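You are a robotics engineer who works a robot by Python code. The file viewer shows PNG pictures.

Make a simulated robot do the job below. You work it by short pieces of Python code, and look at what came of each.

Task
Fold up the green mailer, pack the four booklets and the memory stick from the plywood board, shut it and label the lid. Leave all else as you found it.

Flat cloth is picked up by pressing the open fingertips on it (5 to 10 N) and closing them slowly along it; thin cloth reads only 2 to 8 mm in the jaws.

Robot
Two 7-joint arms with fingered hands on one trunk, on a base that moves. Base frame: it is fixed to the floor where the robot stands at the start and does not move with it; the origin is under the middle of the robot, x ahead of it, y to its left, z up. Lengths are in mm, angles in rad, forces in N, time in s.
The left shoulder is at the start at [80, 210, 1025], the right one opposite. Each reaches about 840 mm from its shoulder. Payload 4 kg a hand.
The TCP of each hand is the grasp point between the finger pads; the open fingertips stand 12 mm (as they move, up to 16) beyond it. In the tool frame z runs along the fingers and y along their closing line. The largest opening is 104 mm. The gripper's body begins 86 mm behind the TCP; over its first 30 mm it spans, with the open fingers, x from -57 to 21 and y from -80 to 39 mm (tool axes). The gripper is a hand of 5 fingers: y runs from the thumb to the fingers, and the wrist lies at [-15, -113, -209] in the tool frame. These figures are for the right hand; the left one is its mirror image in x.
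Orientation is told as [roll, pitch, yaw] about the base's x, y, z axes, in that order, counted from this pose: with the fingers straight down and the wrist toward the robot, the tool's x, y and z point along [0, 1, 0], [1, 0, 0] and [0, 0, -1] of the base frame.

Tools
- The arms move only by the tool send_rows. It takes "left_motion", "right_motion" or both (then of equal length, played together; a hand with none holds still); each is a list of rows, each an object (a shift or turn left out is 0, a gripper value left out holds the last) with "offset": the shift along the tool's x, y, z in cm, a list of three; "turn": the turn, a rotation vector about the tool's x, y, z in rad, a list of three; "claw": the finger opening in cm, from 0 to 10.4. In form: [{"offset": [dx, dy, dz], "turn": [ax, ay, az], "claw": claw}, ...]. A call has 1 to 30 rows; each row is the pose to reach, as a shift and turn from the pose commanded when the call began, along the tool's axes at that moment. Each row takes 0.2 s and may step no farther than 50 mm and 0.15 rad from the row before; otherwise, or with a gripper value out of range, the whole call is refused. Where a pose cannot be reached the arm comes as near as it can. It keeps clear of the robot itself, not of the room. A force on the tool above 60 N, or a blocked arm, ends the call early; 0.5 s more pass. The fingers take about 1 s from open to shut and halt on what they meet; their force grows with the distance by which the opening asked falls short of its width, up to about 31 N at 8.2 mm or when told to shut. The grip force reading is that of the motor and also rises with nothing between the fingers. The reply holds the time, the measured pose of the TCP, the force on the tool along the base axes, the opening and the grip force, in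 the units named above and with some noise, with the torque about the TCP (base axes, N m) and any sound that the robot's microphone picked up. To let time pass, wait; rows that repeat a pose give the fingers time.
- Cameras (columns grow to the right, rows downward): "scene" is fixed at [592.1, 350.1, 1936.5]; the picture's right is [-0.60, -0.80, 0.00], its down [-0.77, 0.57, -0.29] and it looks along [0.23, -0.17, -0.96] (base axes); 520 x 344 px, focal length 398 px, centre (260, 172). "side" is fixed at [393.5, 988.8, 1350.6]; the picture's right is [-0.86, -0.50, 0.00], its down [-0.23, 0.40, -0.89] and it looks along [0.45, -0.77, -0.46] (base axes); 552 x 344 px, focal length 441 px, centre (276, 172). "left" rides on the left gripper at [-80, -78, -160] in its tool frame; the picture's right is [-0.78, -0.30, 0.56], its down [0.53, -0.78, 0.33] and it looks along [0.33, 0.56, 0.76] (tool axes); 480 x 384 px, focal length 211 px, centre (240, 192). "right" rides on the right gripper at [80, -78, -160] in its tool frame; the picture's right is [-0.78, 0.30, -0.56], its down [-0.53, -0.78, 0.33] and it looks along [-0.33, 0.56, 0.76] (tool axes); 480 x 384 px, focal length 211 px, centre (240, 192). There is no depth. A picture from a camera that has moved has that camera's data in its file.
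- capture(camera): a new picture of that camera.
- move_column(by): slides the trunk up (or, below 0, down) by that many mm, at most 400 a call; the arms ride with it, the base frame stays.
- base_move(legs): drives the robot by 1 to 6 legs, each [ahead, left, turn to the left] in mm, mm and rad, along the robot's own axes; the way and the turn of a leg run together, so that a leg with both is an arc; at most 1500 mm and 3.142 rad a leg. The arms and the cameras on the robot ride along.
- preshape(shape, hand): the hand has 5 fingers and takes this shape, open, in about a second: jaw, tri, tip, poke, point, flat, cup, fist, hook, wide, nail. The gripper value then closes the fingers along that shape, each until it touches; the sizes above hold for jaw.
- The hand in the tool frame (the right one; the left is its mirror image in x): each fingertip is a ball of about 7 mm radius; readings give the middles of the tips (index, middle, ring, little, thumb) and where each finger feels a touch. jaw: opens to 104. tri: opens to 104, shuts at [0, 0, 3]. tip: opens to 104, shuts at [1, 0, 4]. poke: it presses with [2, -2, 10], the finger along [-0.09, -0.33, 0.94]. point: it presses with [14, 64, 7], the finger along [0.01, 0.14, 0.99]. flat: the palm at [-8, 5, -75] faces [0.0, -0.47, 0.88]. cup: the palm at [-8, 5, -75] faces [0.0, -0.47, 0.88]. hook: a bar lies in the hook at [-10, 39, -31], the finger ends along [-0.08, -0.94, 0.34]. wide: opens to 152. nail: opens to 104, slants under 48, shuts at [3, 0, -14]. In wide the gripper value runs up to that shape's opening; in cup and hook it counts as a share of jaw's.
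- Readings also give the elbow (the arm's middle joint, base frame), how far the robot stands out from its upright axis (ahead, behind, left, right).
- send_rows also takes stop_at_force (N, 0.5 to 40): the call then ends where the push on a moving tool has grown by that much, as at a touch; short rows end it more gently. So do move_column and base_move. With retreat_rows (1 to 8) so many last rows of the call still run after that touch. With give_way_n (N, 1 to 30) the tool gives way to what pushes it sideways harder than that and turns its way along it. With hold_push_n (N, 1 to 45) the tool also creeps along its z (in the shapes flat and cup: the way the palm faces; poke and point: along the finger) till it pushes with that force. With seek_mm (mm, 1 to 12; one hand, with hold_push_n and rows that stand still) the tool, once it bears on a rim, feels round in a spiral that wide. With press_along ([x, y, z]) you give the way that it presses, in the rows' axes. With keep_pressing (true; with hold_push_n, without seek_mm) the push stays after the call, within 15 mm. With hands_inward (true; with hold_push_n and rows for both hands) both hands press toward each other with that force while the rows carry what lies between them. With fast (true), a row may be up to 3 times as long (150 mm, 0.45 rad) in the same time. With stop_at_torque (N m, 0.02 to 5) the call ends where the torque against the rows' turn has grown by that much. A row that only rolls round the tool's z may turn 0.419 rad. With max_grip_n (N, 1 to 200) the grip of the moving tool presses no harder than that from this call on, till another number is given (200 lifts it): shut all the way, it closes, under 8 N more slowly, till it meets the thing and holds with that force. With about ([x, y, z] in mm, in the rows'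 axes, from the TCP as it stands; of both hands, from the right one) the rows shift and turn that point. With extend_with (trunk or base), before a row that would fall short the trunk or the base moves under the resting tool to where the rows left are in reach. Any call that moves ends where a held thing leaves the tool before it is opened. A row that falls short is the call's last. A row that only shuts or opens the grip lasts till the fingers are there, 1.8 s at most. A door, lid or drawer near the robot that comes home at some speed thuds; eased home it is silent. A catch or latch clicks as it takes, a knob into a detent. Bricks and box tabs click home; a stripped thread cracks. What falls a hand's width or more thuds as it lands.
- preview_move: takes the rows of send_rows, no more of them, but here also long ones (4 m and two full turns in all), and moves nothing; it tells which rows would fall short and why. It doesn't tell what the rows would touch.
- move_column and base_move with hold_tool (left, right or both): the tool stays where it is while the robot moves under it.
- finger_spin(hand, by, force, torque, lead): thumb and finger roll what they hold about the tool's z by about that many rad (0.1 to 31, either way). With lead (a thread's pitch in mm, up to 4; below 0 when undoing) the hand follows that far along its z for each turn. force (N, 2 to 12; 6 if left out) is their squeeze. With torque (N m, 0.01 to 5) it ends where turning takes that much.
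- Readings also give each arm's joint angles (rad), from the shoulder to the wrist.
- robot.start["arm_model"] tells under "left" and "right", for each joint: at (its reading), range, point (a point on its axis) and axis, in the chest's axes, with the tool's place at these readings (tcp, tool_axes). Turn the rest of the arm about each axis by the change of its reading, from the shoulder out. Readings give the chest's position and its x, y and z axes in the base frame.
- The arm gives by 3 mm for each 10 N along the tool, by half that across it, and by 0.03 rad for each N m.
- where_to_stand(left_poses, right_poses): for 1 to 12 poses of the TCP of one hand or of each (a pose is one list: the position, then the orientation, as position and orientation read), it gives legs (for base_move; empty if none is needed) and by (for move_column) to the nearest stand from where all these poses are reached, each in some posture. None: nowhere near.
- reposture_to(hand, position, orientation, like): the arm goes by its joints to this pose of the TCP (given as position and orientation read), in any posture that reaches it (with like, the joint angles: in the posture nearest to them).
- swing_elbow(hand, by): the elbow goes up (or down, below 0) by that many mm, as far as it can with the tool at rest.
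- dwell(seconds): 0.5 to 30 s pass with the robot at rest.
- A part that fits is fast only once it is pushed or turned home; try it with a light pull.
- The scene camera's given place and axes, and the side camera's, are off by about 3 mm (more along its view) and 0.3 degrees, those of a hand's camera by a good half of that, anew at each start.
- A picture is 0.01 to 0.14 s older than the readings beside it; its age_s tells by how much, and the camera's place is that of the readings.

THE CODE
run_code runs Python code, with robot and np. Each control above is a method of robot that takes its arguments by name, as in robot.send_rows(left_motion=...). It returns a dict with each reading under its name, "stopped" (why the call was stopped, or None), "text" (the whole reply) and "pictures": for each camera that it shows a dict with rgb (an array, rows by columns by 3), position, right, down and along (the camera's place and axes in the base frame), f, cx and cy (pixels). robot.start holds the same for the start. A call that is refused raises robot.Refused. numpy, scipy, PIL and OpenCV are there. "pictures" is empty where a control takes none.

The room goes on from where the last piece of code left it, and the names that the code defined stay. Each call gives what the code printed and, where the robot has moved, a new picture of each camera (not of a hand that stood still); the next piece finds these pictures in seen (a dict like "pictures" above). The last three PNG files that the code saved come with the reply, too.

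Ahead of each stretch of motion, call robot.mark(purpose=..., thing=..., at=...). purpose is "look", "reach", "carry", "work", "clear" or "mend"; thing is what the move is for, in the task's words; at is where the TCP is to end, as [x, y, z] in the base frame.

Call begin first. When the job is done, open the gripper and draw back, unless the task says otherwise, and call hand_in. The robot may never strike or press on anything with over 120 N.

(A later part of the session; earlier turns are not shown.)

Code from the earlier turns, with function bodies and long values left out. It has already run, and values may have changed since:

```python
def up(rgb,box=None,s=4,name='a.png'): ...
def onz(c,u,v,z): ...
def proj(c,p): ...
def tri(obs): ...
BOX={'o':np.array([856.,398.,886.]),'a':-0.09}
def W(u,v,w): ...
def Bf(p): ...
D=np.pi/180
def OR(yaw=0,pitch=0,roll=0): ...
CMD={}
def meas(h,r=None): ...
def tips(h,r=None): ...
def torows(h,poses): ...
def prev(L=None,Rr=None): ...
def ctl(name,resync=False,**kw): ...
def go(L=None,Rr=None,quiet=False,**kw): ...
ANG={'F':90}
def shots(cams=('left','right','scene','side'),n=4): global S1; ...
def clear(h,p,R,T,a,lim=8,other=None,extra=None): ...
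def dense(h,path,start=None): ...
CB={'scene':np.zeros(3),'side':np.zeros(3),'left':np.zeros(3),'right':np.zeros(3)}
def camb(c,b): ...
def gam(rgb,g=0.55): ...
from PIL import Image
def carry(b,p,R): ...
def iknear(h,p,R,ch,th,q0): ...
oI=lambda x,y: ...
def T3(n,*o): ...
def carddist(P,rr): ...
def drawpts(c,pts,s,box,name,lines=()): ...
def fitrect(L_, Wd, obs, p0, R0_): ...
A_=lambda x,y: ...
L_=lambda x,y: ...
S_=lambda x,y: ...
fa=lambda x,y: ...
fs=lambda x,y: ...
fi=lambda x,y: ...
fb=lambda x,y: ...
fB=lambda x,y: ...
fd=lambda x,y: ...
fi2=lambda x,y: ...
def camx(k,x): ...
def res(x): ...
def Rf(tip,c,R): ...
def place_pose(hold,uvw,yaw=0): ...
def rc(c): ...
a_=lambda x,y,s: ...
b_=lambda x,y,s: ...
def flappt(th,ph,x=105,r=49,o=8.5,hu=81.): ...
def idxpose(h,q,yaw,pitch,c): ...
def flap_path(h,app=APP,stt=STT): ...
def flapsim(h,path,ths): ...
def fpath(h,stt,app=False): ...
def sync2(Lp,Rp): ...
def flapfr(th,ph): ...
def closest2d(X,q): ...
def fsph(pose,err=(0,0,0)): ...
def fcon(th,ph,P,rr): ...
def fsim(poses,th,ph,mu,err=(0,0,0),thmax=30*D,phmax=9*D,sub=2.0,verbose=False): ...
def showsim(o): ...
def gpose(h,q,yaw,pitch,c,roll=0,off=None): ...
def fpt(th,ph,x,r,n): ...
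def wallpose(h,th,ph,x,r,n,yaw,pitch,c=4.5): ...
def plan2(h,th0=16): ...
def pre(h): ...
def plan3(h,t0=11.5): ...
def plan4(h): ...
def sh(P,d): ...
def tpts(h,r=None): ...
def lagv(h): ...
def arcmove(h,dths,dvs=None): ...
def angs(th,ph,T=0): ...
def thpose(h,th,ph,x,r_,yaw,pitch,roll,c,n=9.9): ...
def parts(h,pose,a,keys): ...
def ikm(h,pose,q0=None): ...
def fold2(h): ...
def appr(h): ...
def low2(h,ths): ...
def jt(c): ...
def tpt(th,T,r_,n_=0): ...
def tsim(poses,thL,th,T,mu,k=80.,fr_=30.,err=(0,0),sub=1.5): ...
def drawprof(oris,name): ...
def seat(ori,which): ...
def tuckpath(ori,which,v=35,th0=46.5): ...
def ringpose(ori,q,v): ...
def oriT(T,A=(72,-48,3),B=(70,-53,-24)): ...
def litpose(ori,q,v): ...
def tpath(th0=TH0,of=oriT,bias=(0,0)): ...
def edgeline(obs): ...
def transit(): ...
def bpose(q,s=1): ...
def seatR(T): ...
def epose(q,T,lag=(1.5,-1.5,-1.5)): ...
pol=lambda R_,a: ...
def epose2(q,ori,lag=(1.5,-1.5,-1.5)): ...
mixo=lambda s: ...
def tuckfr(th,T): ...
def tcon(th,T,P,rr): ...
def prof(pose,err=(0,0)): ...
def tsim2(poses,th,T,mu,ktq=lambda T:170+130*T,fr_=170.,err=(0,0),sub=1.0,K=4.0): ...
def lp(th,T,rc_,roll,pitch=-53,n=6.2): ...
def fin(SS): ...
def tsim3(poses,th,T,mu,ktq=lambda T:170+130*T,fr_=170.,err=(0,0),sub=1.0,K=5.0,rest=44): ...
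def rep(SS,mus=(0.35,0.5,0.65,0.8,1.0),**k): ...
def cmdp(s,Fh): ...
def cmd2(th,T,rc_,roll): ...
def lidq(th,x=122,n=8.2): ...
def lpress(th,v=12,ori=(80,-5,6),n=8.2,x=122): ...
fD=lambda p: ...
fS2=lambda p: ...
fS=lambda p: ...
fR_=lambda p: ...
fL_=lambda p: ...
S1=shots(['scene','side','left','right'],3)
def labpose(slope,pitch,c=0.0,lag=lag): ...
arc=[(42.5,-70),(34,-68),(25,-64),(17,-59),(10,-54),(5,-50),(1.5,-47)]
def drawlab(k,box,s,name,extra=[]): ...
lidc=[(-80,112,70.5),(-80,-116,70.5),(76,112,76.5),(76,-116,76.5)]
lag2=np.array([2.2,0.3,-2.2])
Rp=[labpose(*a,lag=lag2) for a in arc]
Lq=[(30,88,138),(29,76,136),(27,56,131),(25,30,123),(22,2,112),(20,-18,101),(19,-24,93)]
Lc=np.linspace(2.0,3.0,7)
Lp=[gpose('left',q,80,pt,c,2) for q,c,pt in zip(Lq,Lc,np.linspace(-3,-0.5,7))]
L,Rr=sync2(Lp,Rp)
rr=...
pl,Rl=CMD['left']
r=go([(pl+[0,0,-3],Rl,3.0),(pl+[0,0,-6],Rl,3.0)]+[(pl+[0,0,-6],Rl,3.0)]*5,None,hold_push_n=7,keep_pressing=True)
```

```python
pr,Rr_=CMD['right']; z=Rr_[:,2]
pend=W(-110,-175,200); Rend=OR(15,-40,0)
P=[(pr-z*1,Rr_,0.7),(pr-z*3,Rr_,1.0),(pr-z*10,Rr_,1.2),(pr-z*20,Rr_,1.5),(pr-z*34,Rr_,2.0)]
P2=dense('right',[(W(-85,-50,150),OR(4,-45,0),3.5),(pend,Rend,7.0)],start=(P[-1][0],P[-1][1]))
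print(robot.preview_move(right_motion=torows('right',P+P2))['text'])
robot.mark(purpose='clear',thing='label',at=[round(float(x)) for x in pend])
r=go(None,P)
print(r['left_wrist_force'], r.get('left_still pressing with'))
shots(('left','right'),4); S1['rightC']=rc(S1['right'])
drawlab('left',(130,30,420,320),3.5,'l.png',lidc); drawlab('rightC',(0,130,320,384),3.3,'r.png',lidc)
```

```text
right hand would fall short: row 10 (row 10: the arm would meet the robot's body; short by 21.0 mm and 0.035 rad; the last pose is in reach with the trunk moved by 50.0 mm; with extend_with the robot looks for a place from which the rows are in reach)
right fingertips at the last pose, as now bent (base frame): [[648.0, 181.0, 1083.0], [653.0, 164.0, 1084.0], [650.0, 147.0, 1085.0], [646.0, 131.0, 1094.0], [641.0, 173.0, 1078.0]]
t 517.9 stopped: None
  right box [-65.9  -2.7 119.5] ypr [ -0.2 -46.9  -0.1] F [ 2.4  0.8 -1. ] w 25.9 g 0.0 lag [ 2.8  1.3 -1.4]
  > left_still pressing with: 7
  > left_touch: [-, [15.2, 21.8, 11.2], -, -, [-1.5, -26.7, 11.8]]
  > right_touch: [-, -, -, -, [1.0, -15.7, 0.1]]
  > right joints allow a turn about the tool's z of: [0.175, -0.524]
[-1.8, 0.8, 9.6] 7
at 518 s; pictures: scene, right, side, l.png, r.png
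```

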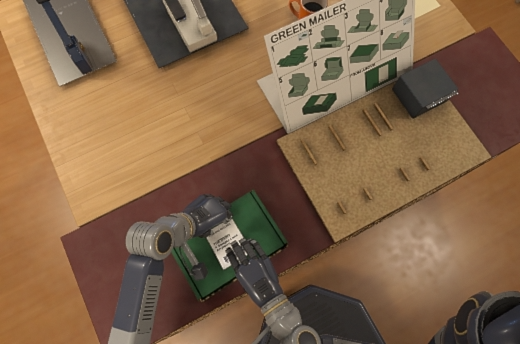

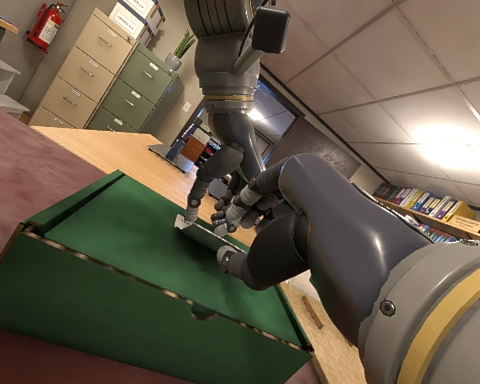

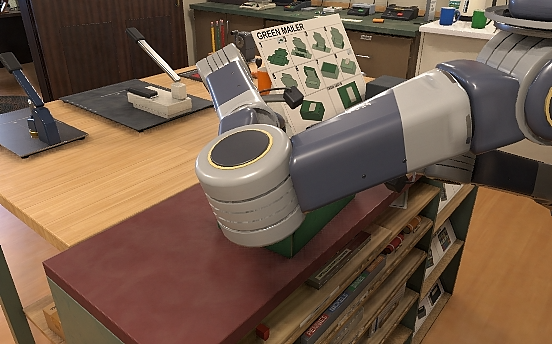

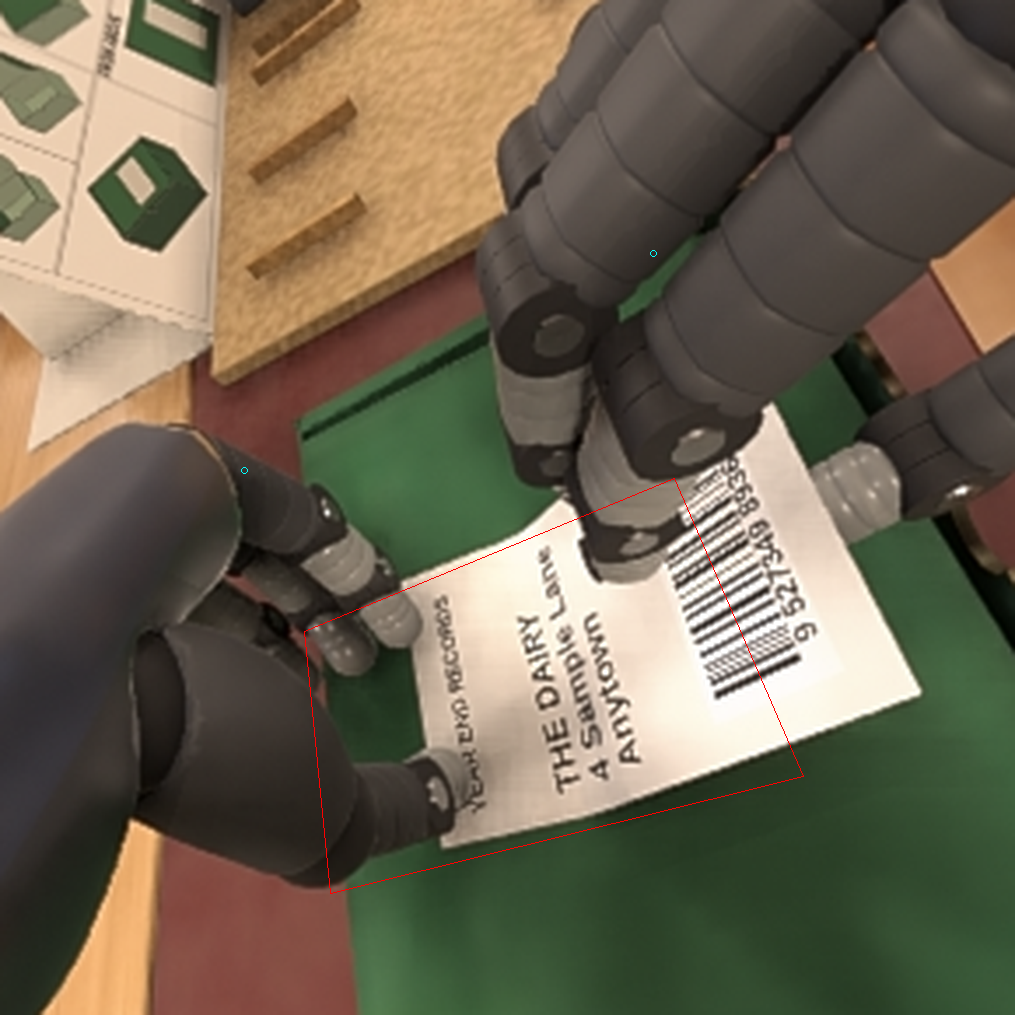

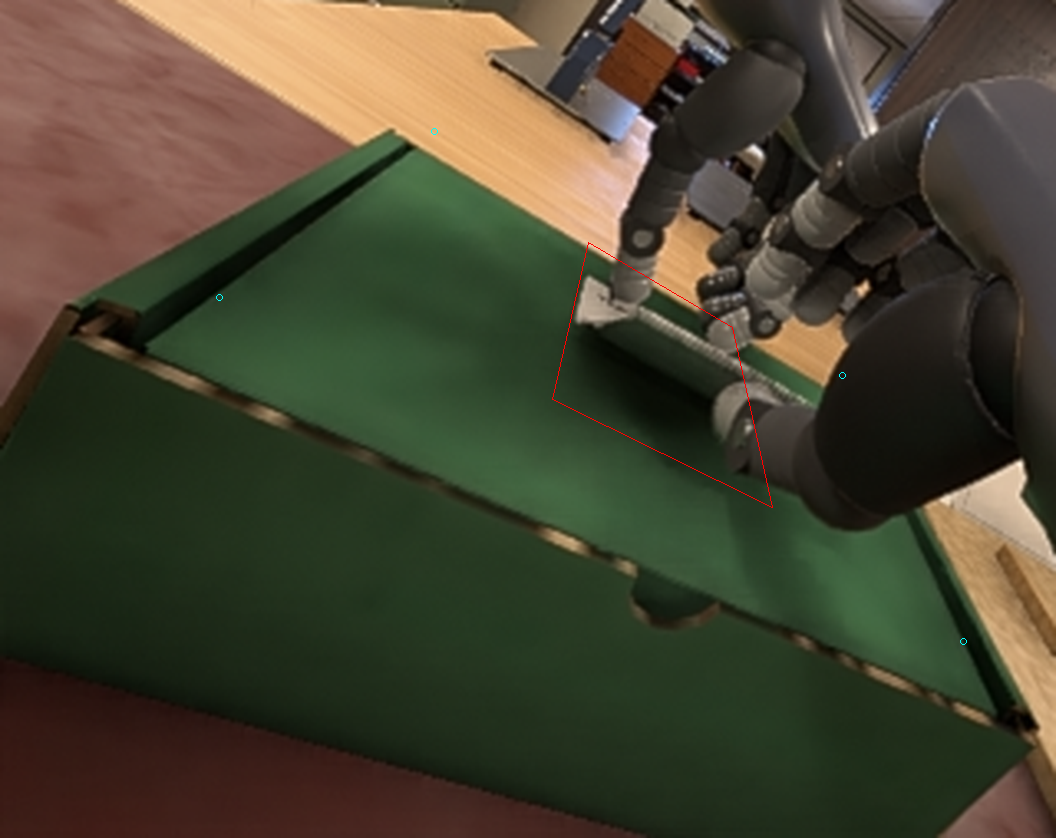

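```python
print(r['text'])
shots(('scene','left','right'),6); S1['rightC']=rc(S1['right'])
up(S1['scene']['rgb'],(160,175,300,310),7,'s.png')
up(gam(S1['right']['rgb'],0.6) if 'gam' in globals() else S1['right']['rgb'],(160,190,280,290),8,'r.png')
up(S1['left']['rgb'],(200,100,420,320),4.5,'l.png')
```

```text
time_s: 517.9
left_position: [786.4, 336.2, 968.7]
left_orientation: [-0.034, -0.017, -1.462]
left_wrist_force: [-1.8, 0.8, 9.6]
left_still pressing with: 7
left_moment: [0.19, 0.07, 0.06]
left_width: 27.4
left_gripper_force: 0.0
left_shape: wide
left_fingertips: [[-6.2, 22.1, 3.8], [10.7, 23.1, 4.3], [28.1, 20.9, -0.7], [42.9, 23.7, -12.2], [-1.8, -23.0, 3.4]]
left_touch: [-, [15.2, 21.8, 11.2], -, -, [-1.5, -26.7, 11.8]]
left_joint angles: [0.817, 1.295, -1.456, 1.477, 1.74, -1.164, -0.738]
left_elbow: [597.5, 678.5, 1145.3]
right_position: [699.8, 342.6, 1000.5]
right_orientation: [-0.002, -0.819, -0.069]
right_wrist_force: [2.4, 0.6, -1.0]
right_moment: [0.04, -0.04, -0.06]
right_width: 25.9
right_gripper_force: 0.0
right_shape: jaw
right_fingertips: [[6.3, 16.9, 4.0], [-10.9, 17.5, 4.1], [-28.0, 17.4, 1.3], [-41.7, 20.2, -12.2], [1.1, -23.1, 1.5]]
right_touch: [-, -, -, -, [1.0, -15.7, 0.1]]
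right_joint angles: [0.976, -0.398, -1.955, 1.761, 1.607, 0.892, -2.087]
right_elbow: [251.5, 163.9, 950.5]
right joints allow a turn about the tool's z of: [0.175, -0.524]
trunk travel left (down, up): [-603.0, 237.0]
robot x, y, heading: [269.1, 290.4, -0.159]
stands out: [572.0, 270.0, 508.0, 298.0]
chest position: [271.3, 294.7, 1227.3]
chest axes: [[0.9875, -0.1573, -0.0012], [0.1573, 0.9875, -0.0011], [0.0014, 0.0009, 1.0]]
at 518 s; pictures: s.png, r.png, l.png
```

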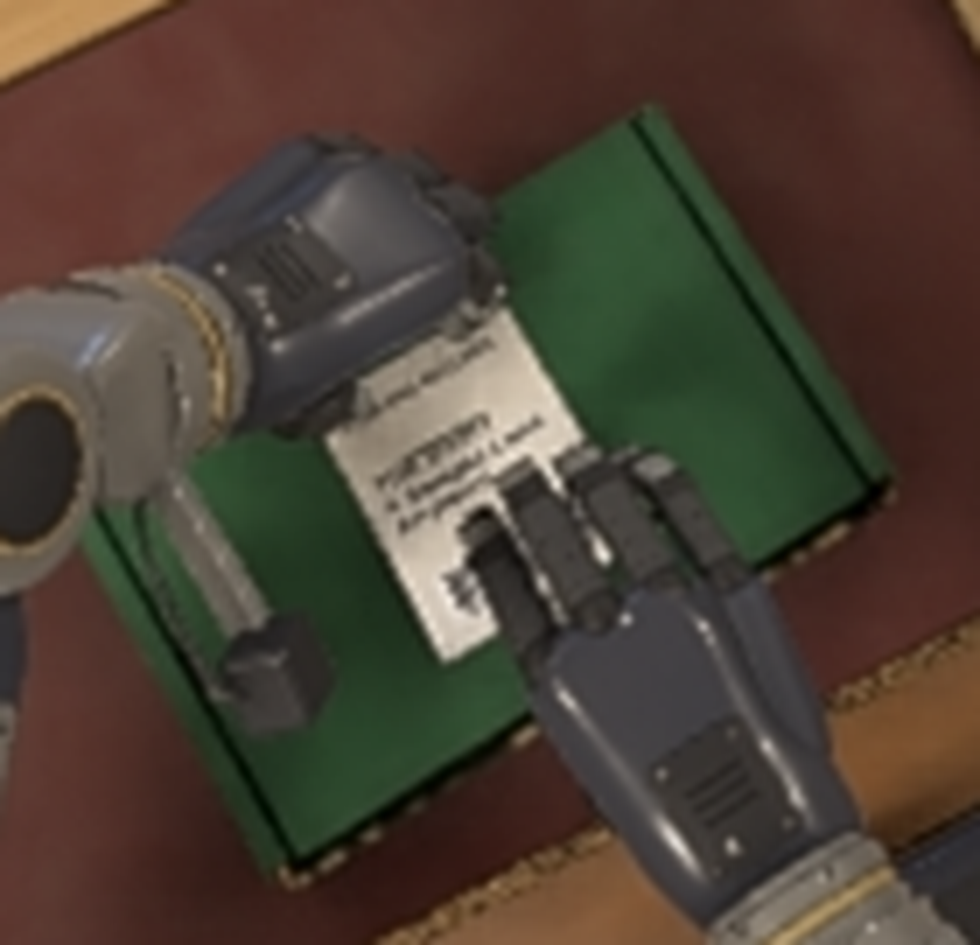

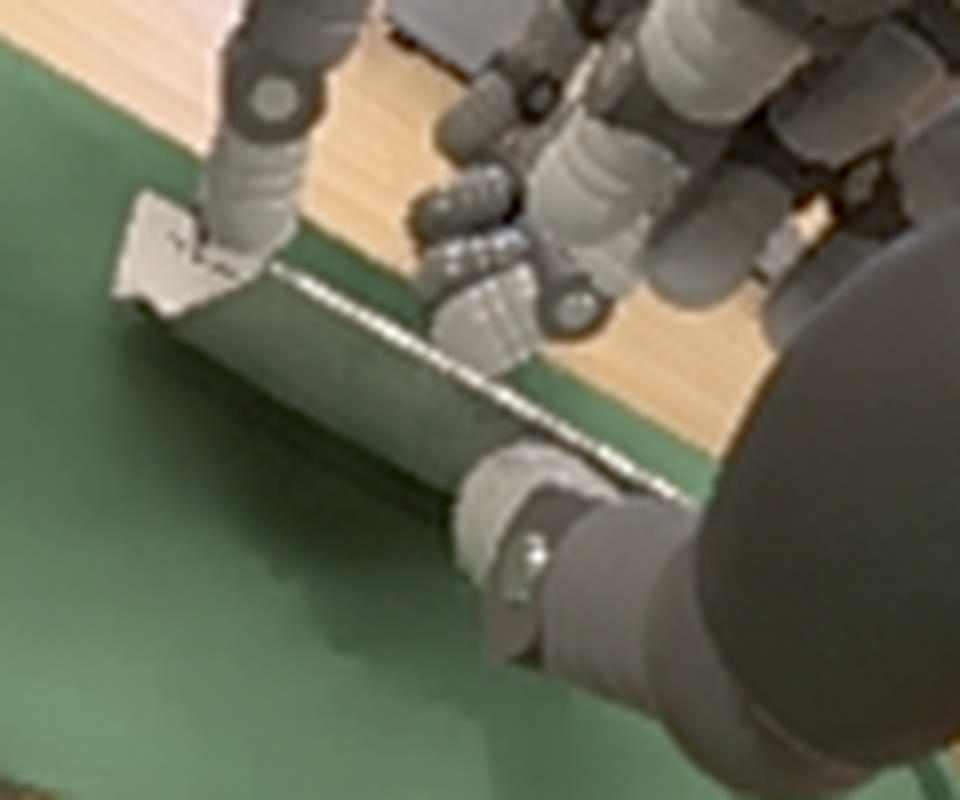

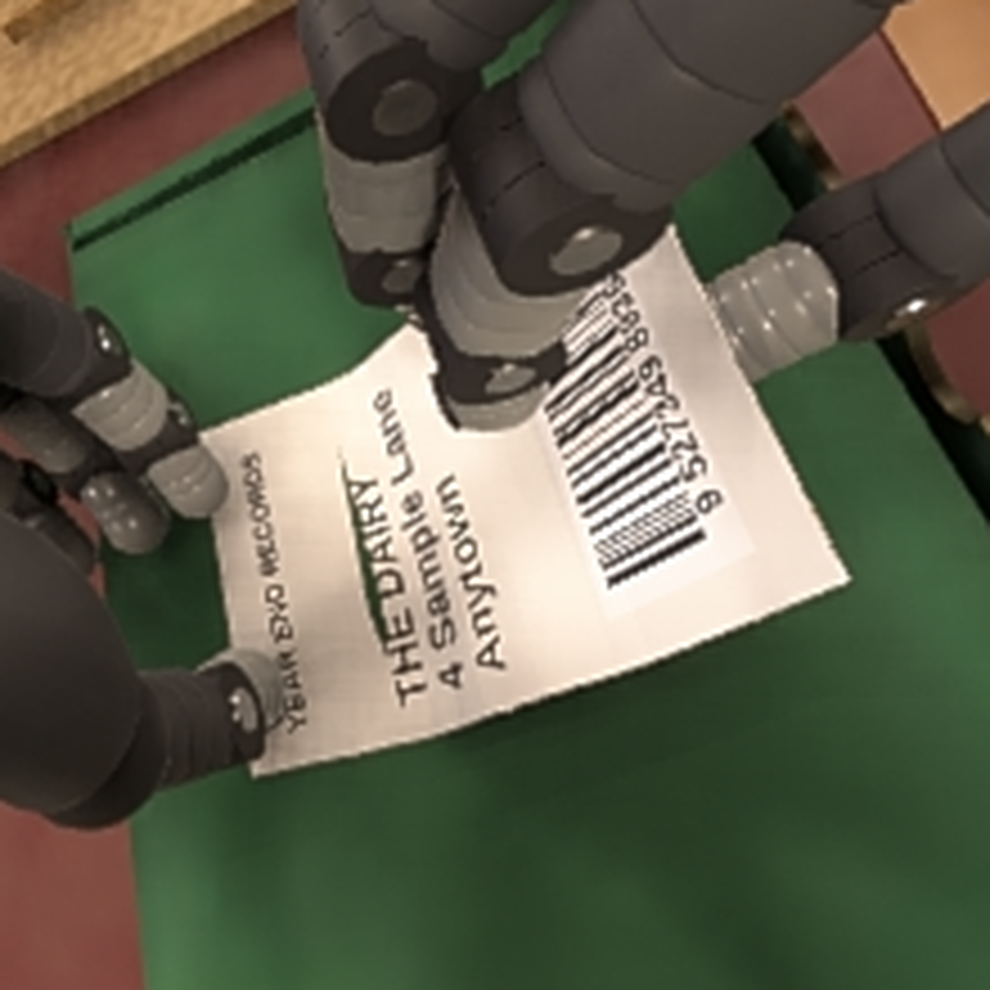

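```python
r=ctl('dwell',False,seconds=1.0)
for k in r:
    if any(s in k for s in ['force','width','fingertips','touch','moment','position']): print(k,r[k])
p,R=meas('right',r); print('F tool',np.round(R.T@np.array(r.get('right_mean force',r['right_wrist_force'])),2))
shots(('scene','left','right'),6); S1['rightC']=rc(S1['right'])
cs=camb(S1['scene'],CB['scene']); cl=S1['left']; cr=S1['rightC']
def px(x,y,box,s): return x/s+box[0]-0.5,y/s+box[1]-0.5
bs=(160,175); bl=(200,100); br=(160,190)
for n,(x,y),w in [('lid BR',(632,119),76.5),('lid FR',(872,480),70.5),('lid FL',(298,858),70.5),('box BR',(652,100),77),('box FR',(900,480),77),('box FL',(276,882),77),('lab FR',(510,305),75.6)]:
    print('scene',n,np.round(Bf(onz(cs,*px(x,y,bs,7),881+w)),1))
for n,(x,y),w in [('lid BR',(73,251),76.5),('lid back',(146,988),76.5),('lid back2',(130,822),76.5),('lab FL',(251,777),75.6),('lab FR',(197,433),75.6),('hinge L',(460,729),74),('hinge R',(355,369),74),('lid front',(990,520),70.5),('lid front2',(880,342),70.5)]:
    print('left',n,np.round(Bf(onz(cl,*px(x,y,bl,4.5),881+w)),1))
print('NL',[np.round(x,1) for x in (Bf(tri([(cl,*px(852,579,bl,4.5)),(cr,*px(272,264,br,8)),(cs,*px(443,663,bs,7))])[0]),)])
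print('FL',np.round(Bf(tri([(cl,*px(251,777,bl,4.5)),(cr,*px(143,188,br,8))])[0]),1))
print('h2',np.round(Bf(tri([(cl,*px(655,665,bl,4.5)),(cr,*px(168,317,br,8))])[0]),1))
print(np.round([Bf(t) for t in tips('right',r)],1),tpts('right',r)); print(np.round([Bf(t) for t in tips('left',r)],1),tpts('left',r))
```

```text
t 519.3 stopped: None
  left box [21.1 -2.8 85.6] ypr [-80.2  -1.   -2.1] F [-2.4  0.   5.3] w 31.9 g 0.1 lag [ 0.   1.3 -0.8]
  right box [-66.7  -2.4 121.4] ypr [ -0.3 -46.8  -0.1] F [ 0.6  0.5 -0.1] w 21.0 g 0.0 lag [ 3.5  1.  -3.3]
  > left_mean force: [-2.2, -0.25, 6.55]
  > left_still pressing with: 7
  > left_touch: [[-3.6, 22.9, 12.1], -, -, -, [-2.3, -26.6, 12.1]]
  > right_mean force: [0.13, 0.2, -0.01]
left_position [786.6, 336.8, 966.6]
left_wrist_force [-2.4, 0.2, 5.3]
left_mean force [-2.2, -0.25, 6.55]
left_moment [0.11, 0.06, 0.03]
left_width 31.9
left_gripper_force 0.1
left_fingertips [[-6.2, 22.1, 3.8], [10.9, 21.4, 2.9], [28.1, 20.9, -0.7], [42.9, 23.7, -12.2], [1.1, -23.3, 1.5]]
left_touch [[-3.6, 22.9, 12.1], None, None, None, [-2.3, -26.6, 12.1]]
right_position [699.1, 343.0, 1002.4]
right_wrist_force [0.6, 0.5, -0.1]
right_mean force [0.13, 0.2, -0.01]
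right_moment [-0.01, 0.0, -0.06]
right_width 21.0
right_gripper_force 0.0
right_fingertips [[6.3, 16.9, 4.0], [-10.9, 17.5, 4.1], [-28.0, 17.4, 1.3], [-41.7, 20.2, -12.2], [0.2, -18.2, 2.9]]
chest position [271.0, 294.5, 1227.2]
F tool [0.2 0.1 0.1]
scene lid BR [  52.1 -118.7   76.5]
scene lid FR [-102.4 -119.8   70.5]
scene lid FL [-101.8  113.7   70.5]
scene box BR [  54.  -128.5   77. ]
scene box FR [-108.1 -127.3   77. ]
scene box FL [-104.8  123.    77. ]
scene lab FR [ 18.6 -45.7  75.6]
left lid BR [  48.4 -113.4   76.5]
left lid back [51.  64.6 76.5]
left lid back2 [50.5 35.8 76.5]
left lab FL [22.3 33.3 75.6]
left lab FR [ 20.7 -42.4  75.6]
left hinge L [-18.8  34.3  74. ]
left hinge R [-18.7 -41.9  74. ]
left lid front [-102.8   24.3   70.5]
left lid front2 [-103.2   -7.8   70.5]
NL [array([-78.4,  36.8, 114.3])]
FL [22.5 33.8 75.4]
h2 [-53.8  36.2  92.8]
[[-52.1   3.9 131. ]
 [-51.8 -13.3 131.4]
 [-54.  -30.4 133.2]
 [-62.  -44.1 144.5]
 [-77.   -2.1 106.1]] []
[[ 18.6 -25.7  82.4]
 [ 35.3 -22.1  82.7]
 [ 52.3 -18.6  85.6]
 [ 67.8 -18.5  96.6]
 [ 18.1  20.3  83.7]] [array([ 21. , -26.2,  74. ]), None, None, None, array([13.8, 22.8, 73.1])]
at 519 s; pictures: scene, right, left, side
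```

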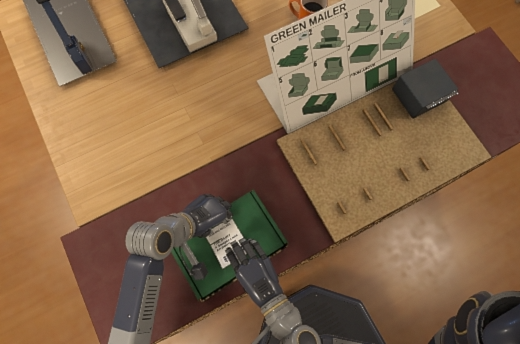

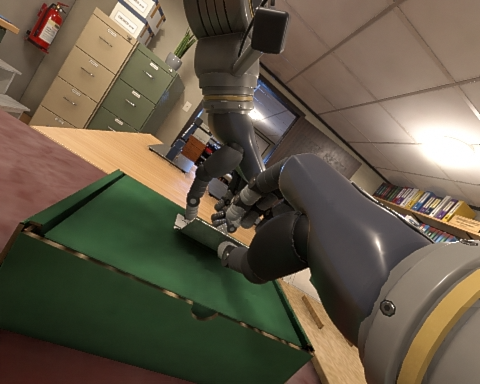

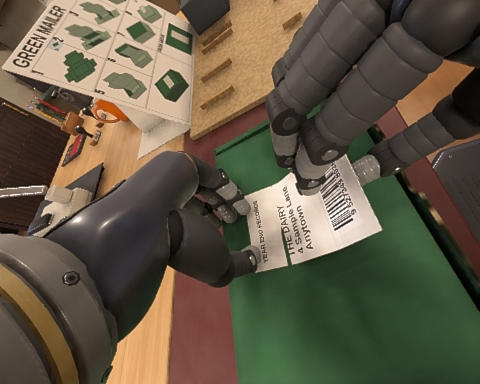

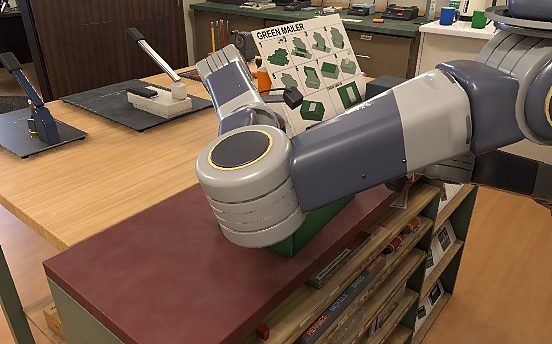

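```python
Lold=S1['left']; Rold=S1['right']
pl,Rl=CMD['left']; pm=meas('left')[0]
robot.mark(purpose='mend',thing='label',at=[round(float(x)) for x in pl+[0,0,11]])
r=go([(pl+[0,0,5],Rl,3.0),(pl+[0,0,11],Rl,3.0)],None)
shots(('scene','left','right'),6); S1['rightC']=rc(S1['right'])
a=up(gam(Rold['rgb'],0.6),(160,190,280,290),5,'r0.png'); b=up(gam(S1['right']['rgb'],0.6),(160,190,280,290),5,'r1.png')
im=Image.new('RGB',(1200,500)); im.paste(a,(0,0)); im.paste(b,(600,0)); im.save('r.png')
up(S1['left']['rgb'],(200,100,420,320),4.5,'l.png')
print(r.get('right_touch'),r['right_wrist_force'])
```

```text
t 520.2 stopped: None
  left box [21.2 -2.5 94.5] ypr [-80.1  -1.1  -2. ] F [ 0.2 -0.2 -0.6] w 29.2 g 0.0 lag [-0.2  1.   1.3]
  > left joints allow a turn about the tool's z of: [2.269, -3.491]
None [0.6, -0.9, 0.0]
at 520 s; pictures: scene, left, side, r1.png, r.png, l.png
```

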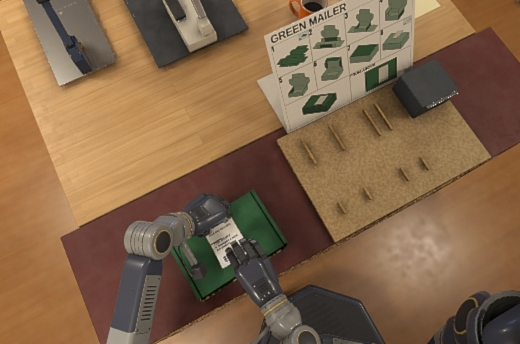

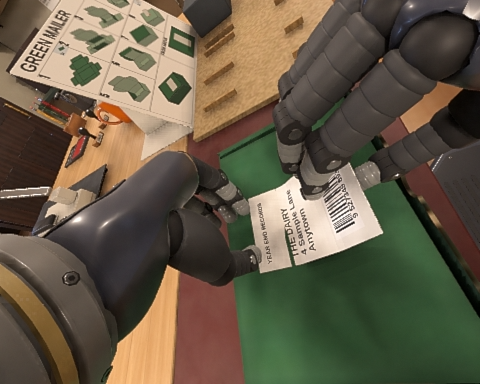

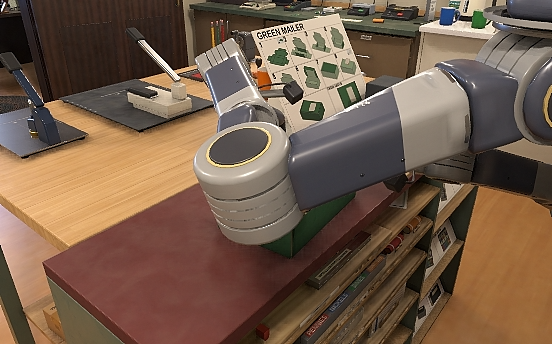

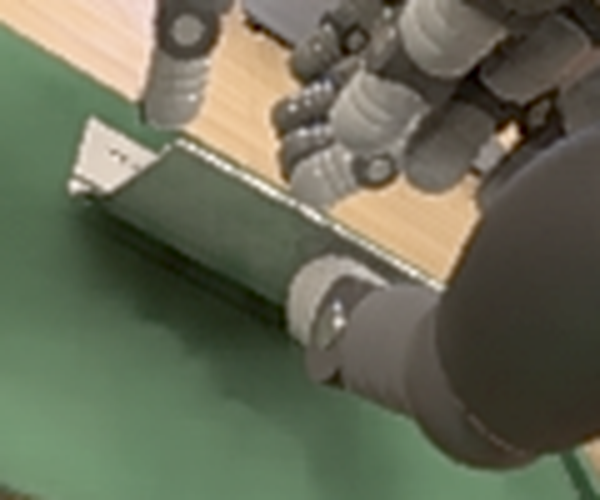

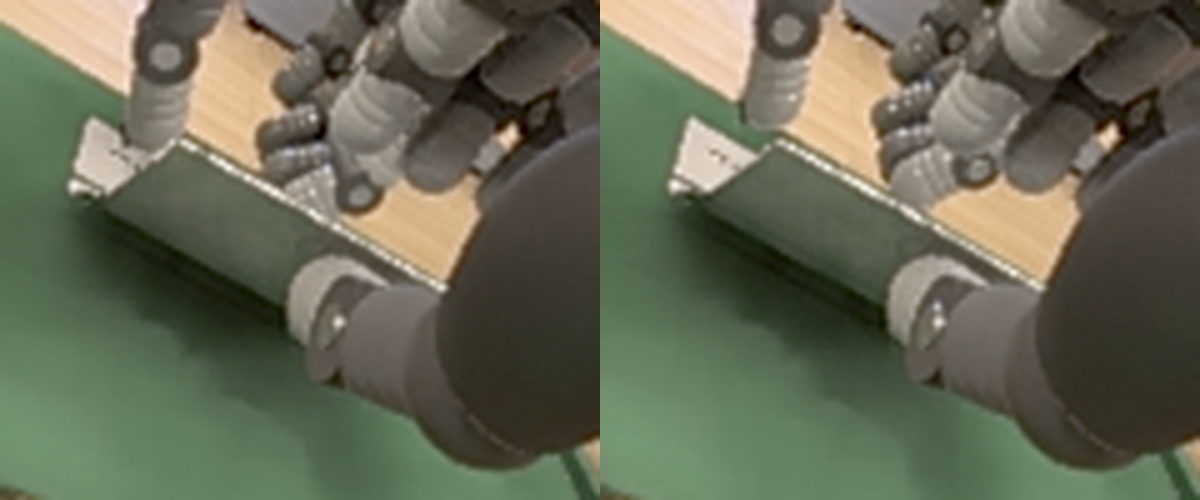

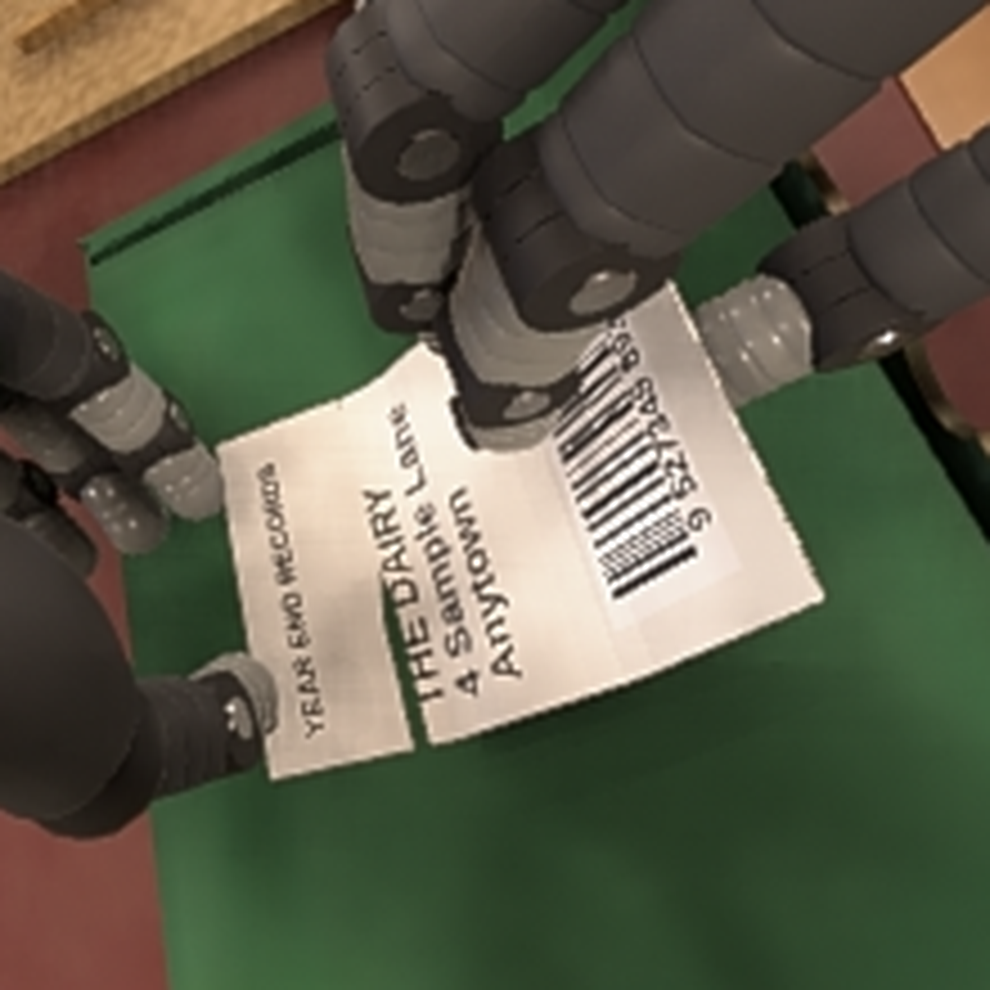

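```python
import os,glob
print(sorted(glob.glob('*.png'),key=os.path.getmtime))
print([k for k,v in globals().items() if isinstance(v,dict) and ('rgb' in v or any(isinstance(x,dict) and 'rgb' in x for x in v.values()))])
shots(('scene','left','side'),12)
up(S1['scene']['rgb'],(290,40,420,130),8,'s.png')
up(S1['left']['rgb'],(130,0,220,120),8,'l.png')
up(S1['side']['rgb'],(280,60,380,130),10,'d.png')
```

```text
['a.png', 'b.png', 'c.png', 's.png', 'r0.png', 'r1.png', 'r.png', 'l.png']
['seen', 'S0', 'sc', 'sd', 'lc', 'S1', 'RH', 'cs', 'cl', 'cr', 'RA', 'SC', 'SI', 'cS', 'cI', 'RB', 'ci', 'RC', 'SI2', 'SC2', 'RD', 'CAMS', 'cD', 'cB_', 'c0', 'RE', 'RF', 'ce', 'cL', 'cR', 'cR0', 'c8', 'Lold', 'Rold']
at 520 s; pictures: s.png, l.png, d.png
```

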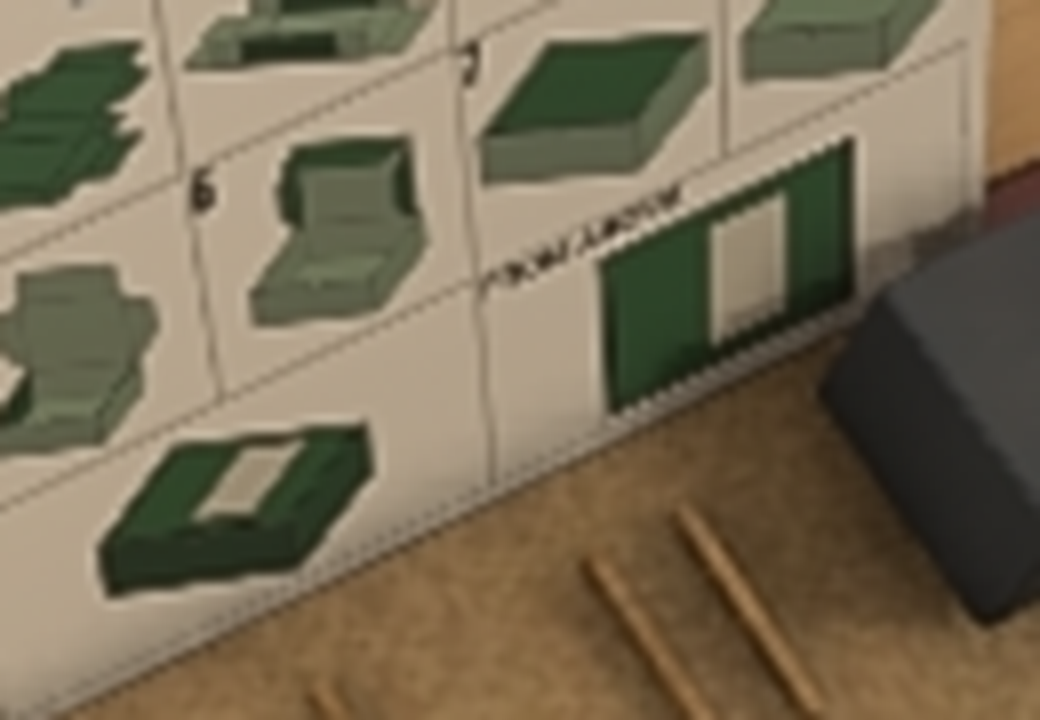

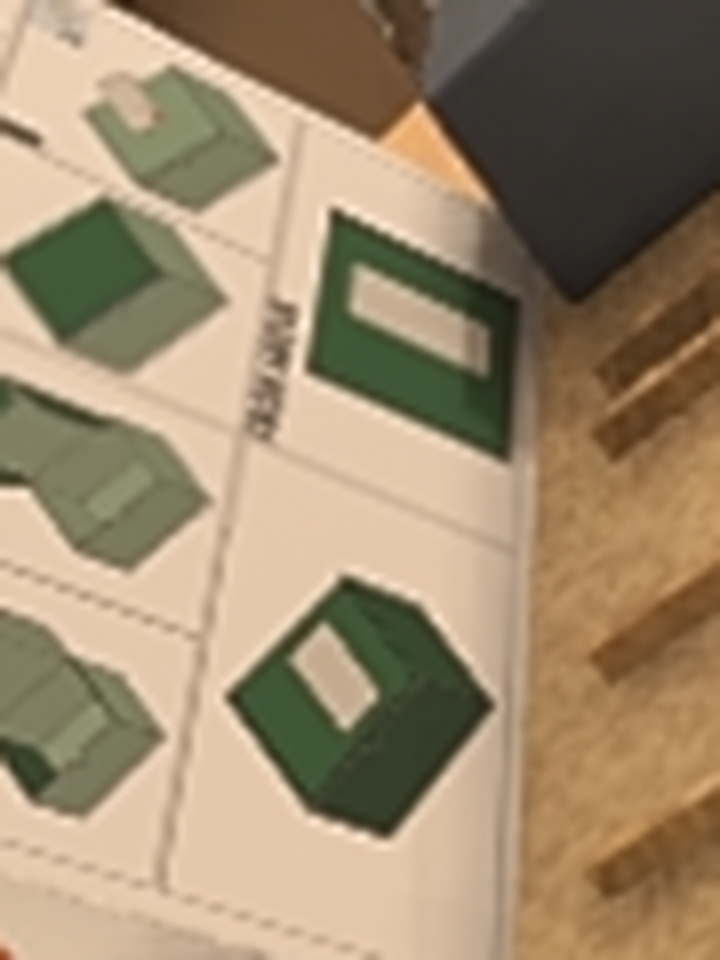

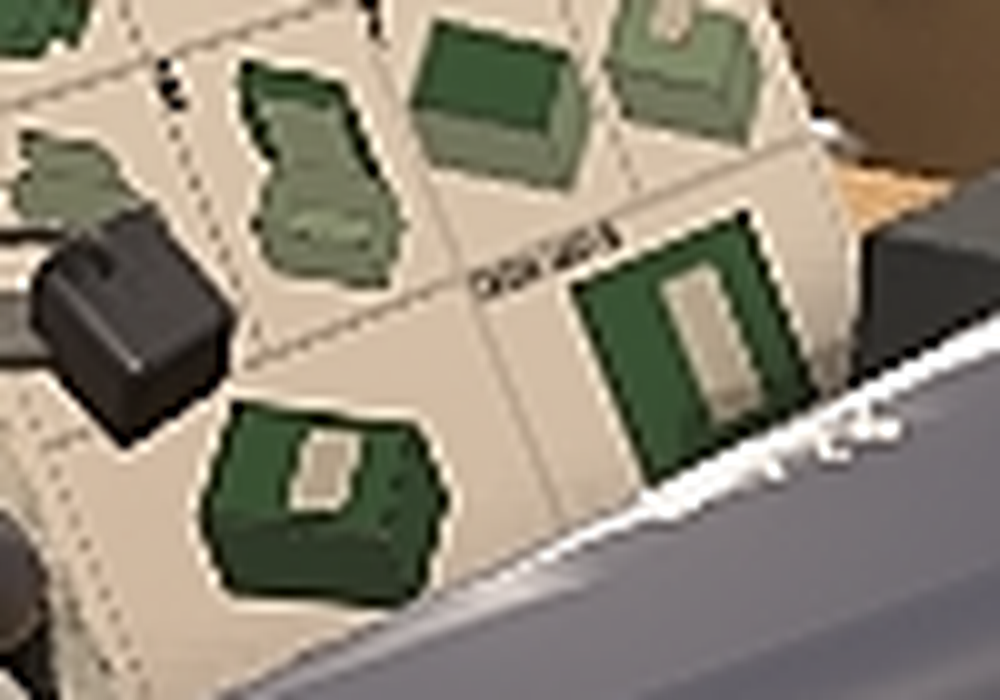

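```python
import cv2
def rect(rgb,quad,name,Wd=251,Ht=166,s=3,m=25):
    dst=np.float32([[m,m],[m+Wd,m],[m+Wd,m+Ht],[m,m+Ht]])*s
    H=cv2.getPerspectiveTransform(np.float32(quad),dst)
    im=cv2.warpPerspective(np.asarray(rgb).astype(np.float32),H,((Wd+2*m)*s,(Ht+2*m)*s),flags=cv2.INTER_CUBIC)
    return np.clip(im,0,255).astype(np.uint8),H
qs=[px(*p,(290,40),8) for p in [(600,262),(855,136),(856,297),(611,414)]]
ql=[px(*p,(130,0),8) for p in [(306,370),(332,207),(521,300),(511,462)]]
a,Hs=rect(S1['scene']['rgb'],qs,'a'); b,Hl=rect(S1['left']['rgb'],ql,'b')
im=Image.new('RGB',(a.shape[1],a.shape[0]*2)); im.paste(Image.fromarray(a),(0,0)); im.paste(Image.fromarray(b),(0,a.shape[0])); im.save('c.png')
for nm,x in (('scene',a),('left',b)):
    g=x.astype(float).mean(2)
    row=g[(25+50)*3:(25+110)*3].mean(0); col=g[:,(25+130)*3:(25+160)*3].mean(1)
    for t,pf in (('across',row),('along',col)):
        d=np.abs(np.gradient(cv2.GaussianBlur(pf[None],(0,0),3)[0]))
        from scipy.signal import find_peaks
        pk,_=find_peaks(d,height=d.max()*0.3,distance=15); print(nm,t,np.round(pk/3-25,1))
# which earlier pictures see the card closest
Pc=onz(camb(S1['scene'],CB['scene']),381,74,930); print(Pc)
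for k in ['S0','RH','RA','SC','SI','RB','RC','SI2','SC2','RD','CAMS','RE','RF','lc','c0','ce','cL','cR','cR0','c8']:
    v=globals()[k]; items=[(k,v)] if 'rgb' in v else [(k+'.'+str(kk),vv) for kk,vv in v.items() if isinstance(vv,dict) and 'rgb' in vv]
    for n,c in items: print(n,np.round(np.linalg.norm(np.array(c['position'])-Pc)),np.round(proj(c,Pc)))
```

```text
scene across [ -3.7 107.3 182.3 250. ]
scene along [ -2.7  20.3 143.7 166.7]
left across [ -4.  105.3 183.3 250.7]
left along [ -0.3  24.7 141.  165.3]
[ 870.  -289.7  930. ]
S0.scene 1225.0 [381.  71.]
S0.side 1428.0 [349.  93.]
S0.left 864.0 [ 589. -244.]
S0.right 667.0 [327. 175.]
RH 430.0 [439. 622.]
RA 468.0 [356. 393.]
SC 1225.0 [381.  71.]
SI 1428.0 [349.  93.]
RB 438.0 [353. 243.]
RC 765.0 [439. 294.]
SI2 1428.0 [349.  93.]
SC2 1225.0 [381.  71.]
RD 289.0 [277. 392.]
CAMS.A 468.0 [356. 393.]
CAMS.B 438.0 [353. 243.]
CAMS.D 289.0 [277. 392.]
CAMS.S 1223.0 [381.  74.]
CAMS.I 1433.0 [349.  93.]
RE 416.0 [316. 106.]
RF 434.0 [317. 125.]
lc 864.0 [ 589. -244.]
c0 285.0 [296. 406.]
ce 416.0 [317. 106.]
cL 868.0 [201.  40.]
cR 806.0 [368. 379.]
cR0 708.0 [1136. 1118.]
c8 353.0 [139. 217.]
at 520 s; pictures: c.png
```

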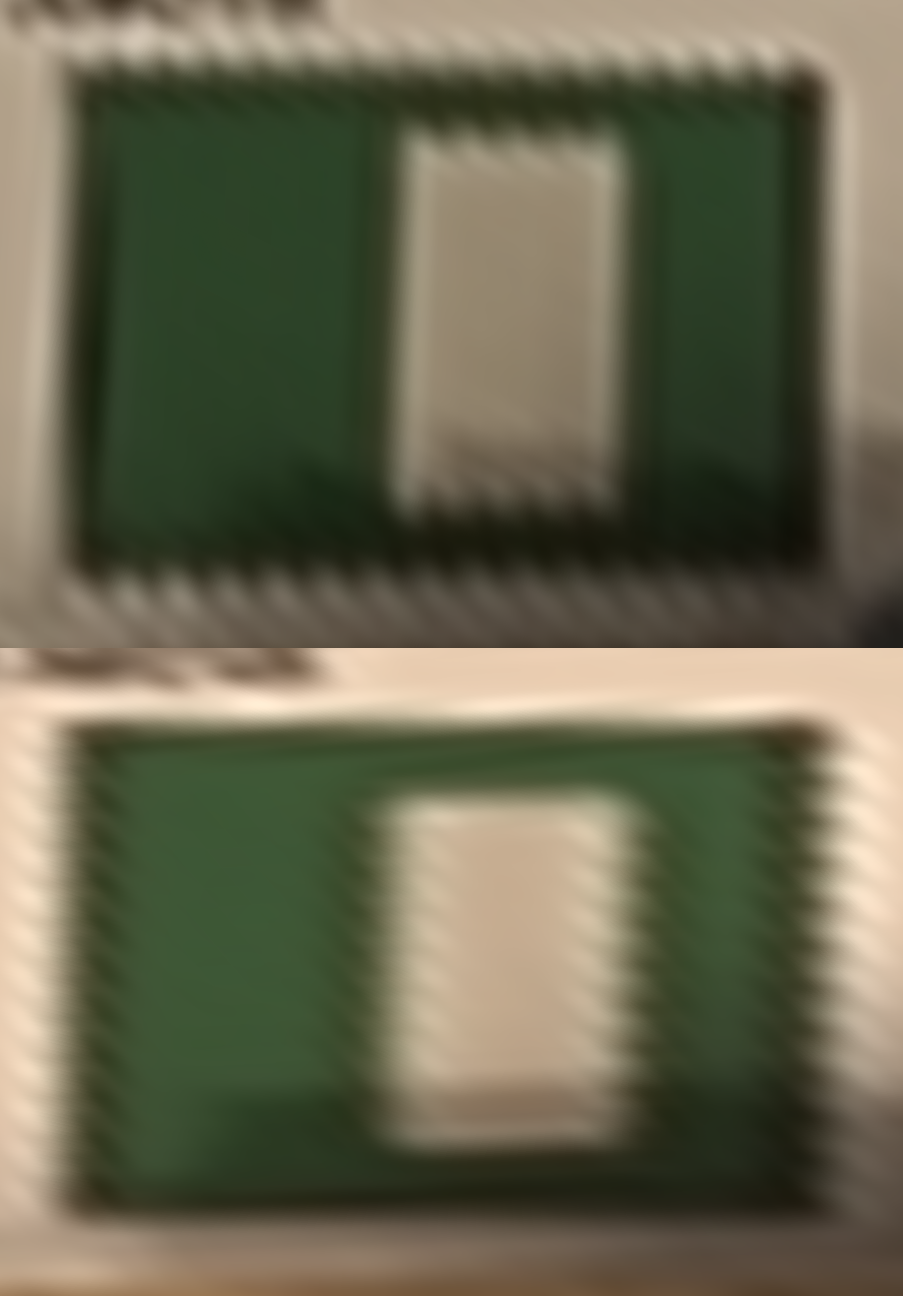

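```python
print(BOX)
BOX_old=dict(BOX); BOX['o']=W(-24,0,0); print(BOX, Bf(meas('right')[0]))
shots(('scene','left','right'),6); S1['rightC']=rc(S1['right'])
cs=camb(S1['scene'],CB['scene']); cl=S1['left']; cr=S1['rightC']
NL,e=tri([(cl,*px(824,599,bl,4.5)),(cr,*px(180,141,br,5))]); print('NL',np.round(Bf(NL),1),e)
print('FL',np.round(Bf(onz(cl,*px(270,780,bl,4.5),881+75.4)),1),'FR',np.round(Bf(onz(cl,*px(217,444,bl,4.5),881+75.4)),1))
pr,Rr_=CMD['right']; y=Rr_[:,1]; z=Rr_[:,2]
lagR=Bf(pr)-Bf(meas('right')[0]); print(lagR)
H1=np.array([6.5,-3,73.8])
def peel(slope,rad,pitch,c=0.0,lag=np.array([2.8,0.8,-2.4])):
    R=OR(-0.3,pitch,0); P=H1+rad*np.array([-np.cos(slope*D),0,np.sin(slope*D)])
    return W(*(P+lag))-R[:,2]*3,R,c
Rp=[(pr-y*k*2.6+z*k*0.4,Rr_,c) for k,c in zip((1,2,3,4),(1.5,1.0,0.5,0.0))]; Rp.append(Rp[-1])
print(np.round(Bf(Rp[-1][0]),1),np.round(Bf(peel(35,66,-47)[0]),1))
Lq=[(42,8,93),(38,46,94),(18,70,93),(-10,74,90),(-28,74,84)]; Lc=[2.6,2.1,1.6,1.1,1.0]
Lp=[gpose('left',q,80,-0.5,c,2) for q,c in zip(Lq,Lc)]
def labpanel(slope): 
    d=np.array([-np.cos(slope*D),0,np.sin(slope*D)])*78
    return {'label':np.array([[6.5,35,74],[6.5,-42,74],np.array([6.5,-42,74])+d,np.array([6.5,35,74])+d])}
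for a,b in zip(Lp,Rp): print(clear('left',a[0],a[1],jt(a[2]),ANG,lim=12,other=('right',b[0],b[1],jt(b[2])),extra=labpanel(35)))
PA=[peel(45,64,-42),peel(55,64,-37),peel(65,64,-32),peel(73,64,-28),peel(76,72,-28),peel(82,110,-28)]
a=Lp[-1]
for s_,b in zip((45,55,65,73,76,82),PA): print(np.round(Bf(b[0])),clear('left',a[0],a[1],jt(a[2]),ANG,lim=12,other=('right',b[0],b[1],jt(b[2])),extra=labpanel(s_)))
L,Rr=sync2(Lp+[Lp[-1]]*len(PA),Rp+PA)
print(robot.preview_move(left_motion=torows('left',L),right_motion=torows('right',Rr))['text'])
```

```text
{'o': array([765.8, 341. , 881. ]), 'a': np.float64(-0.06587110782050792)}
{'o': array([741.8, 342.5, 881. ]), 'a': np.float64(-0.06587110782050792)} [-42.6  -2.2 121.5]
NL [-50.9  36.2 117.4] [array([0.3, 1.3]), array([0.8, 0.3])]
FL [47.5 31.9 75.4] FR [ 45.1 -44.1  75.4]
[ 3.4  0.9 -3.4]
[-45.1  -1.3 109.4] [-47.   -2.2 111.3]
{'mid3/lid': 9, 'idx3/lid': 10, 'th3/lid': 10, 'ring3/lid': 12}
{'mid3/lid': 10, 'th3/lid': 11, 'idx3/lid': 12}
{'mid3/lid': 10, 'idx3/lid': 11, 'th3/lid': 11}
{'mid3/lid': 8, 'idx3/lid': 9, 'th3/lid': 9, 'ring3/lid': 11, 'th3/fL': 12}
{'mid3/lid': 3, 'th3/lid': 3, 'idx3/lid': 4, 'ring3/lid': 5, 'th3/fL': 8, 'th3/IL': 10}
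[-38.  -2. 119.] {'mid3/lid': 3, 'th3/lid': 3, 'idx3/lid': 4, 'ring3/lid': 5, 'th3/fL': 8, 'th3/IL': 10}
[-29.  -2. 126.] {'mid3/lid': 3, 'th3/lid': 3, 'idx3/lid': 4, 'ring3/lid': 5, 'th3/fL': 8, 'th3/IL': 10}
[-19.  -2. 132.] {'mid3/lid': 3, 'th3/lid': 3, 'idx3/lid': 4, 'ring3/lid': 5, 'th3/fL': 8, 'th3/IL': 10, 'idx1/label': 12}
[-11.  -2. 135.] {'mid3/lid': 3, 'th3/lid': 3, 'idx3/lid': 4, 'ring3/lid': 5, 'th3/fL': 8, 'th3/IL': 10, 'idx1/label': 12}
[-10.  -2. 144.] {'mid3/lid': 3, 'th3/lid': 3, 'idx3/lid': 4, 'ring3/lid': 5, 'th3/fL': 8, 'th3/IL': 10}
[ -7.  -2. 183.] {'mid3/lid': 3, 'th3/lid': 3, 'idx3/lid': 4, 'ring3/lid': 5, 'th3/fL': 8, 'th3/IL': 10}
every row is in reach
left fingertips at the last pose, as now bent (base frame): [[720.0, 408.0, 963.0], [737.0, 409.0, 962.0], [754.0, 411.0, 966.0], [769.0, 411.0, 977.0], [721.0, 453.0, 963.0]]
right fingertips at the last pose, as now bent (base frame): [[750.0, 346.0, 1070.0], [749.0, 329.0, 1070.0], [746.0, 312.0, 1073.0], [742.0, 298.0, 1086.0], [718.0, 342.0, 1055.0]]
at 520 s; pictures: scene, side
```

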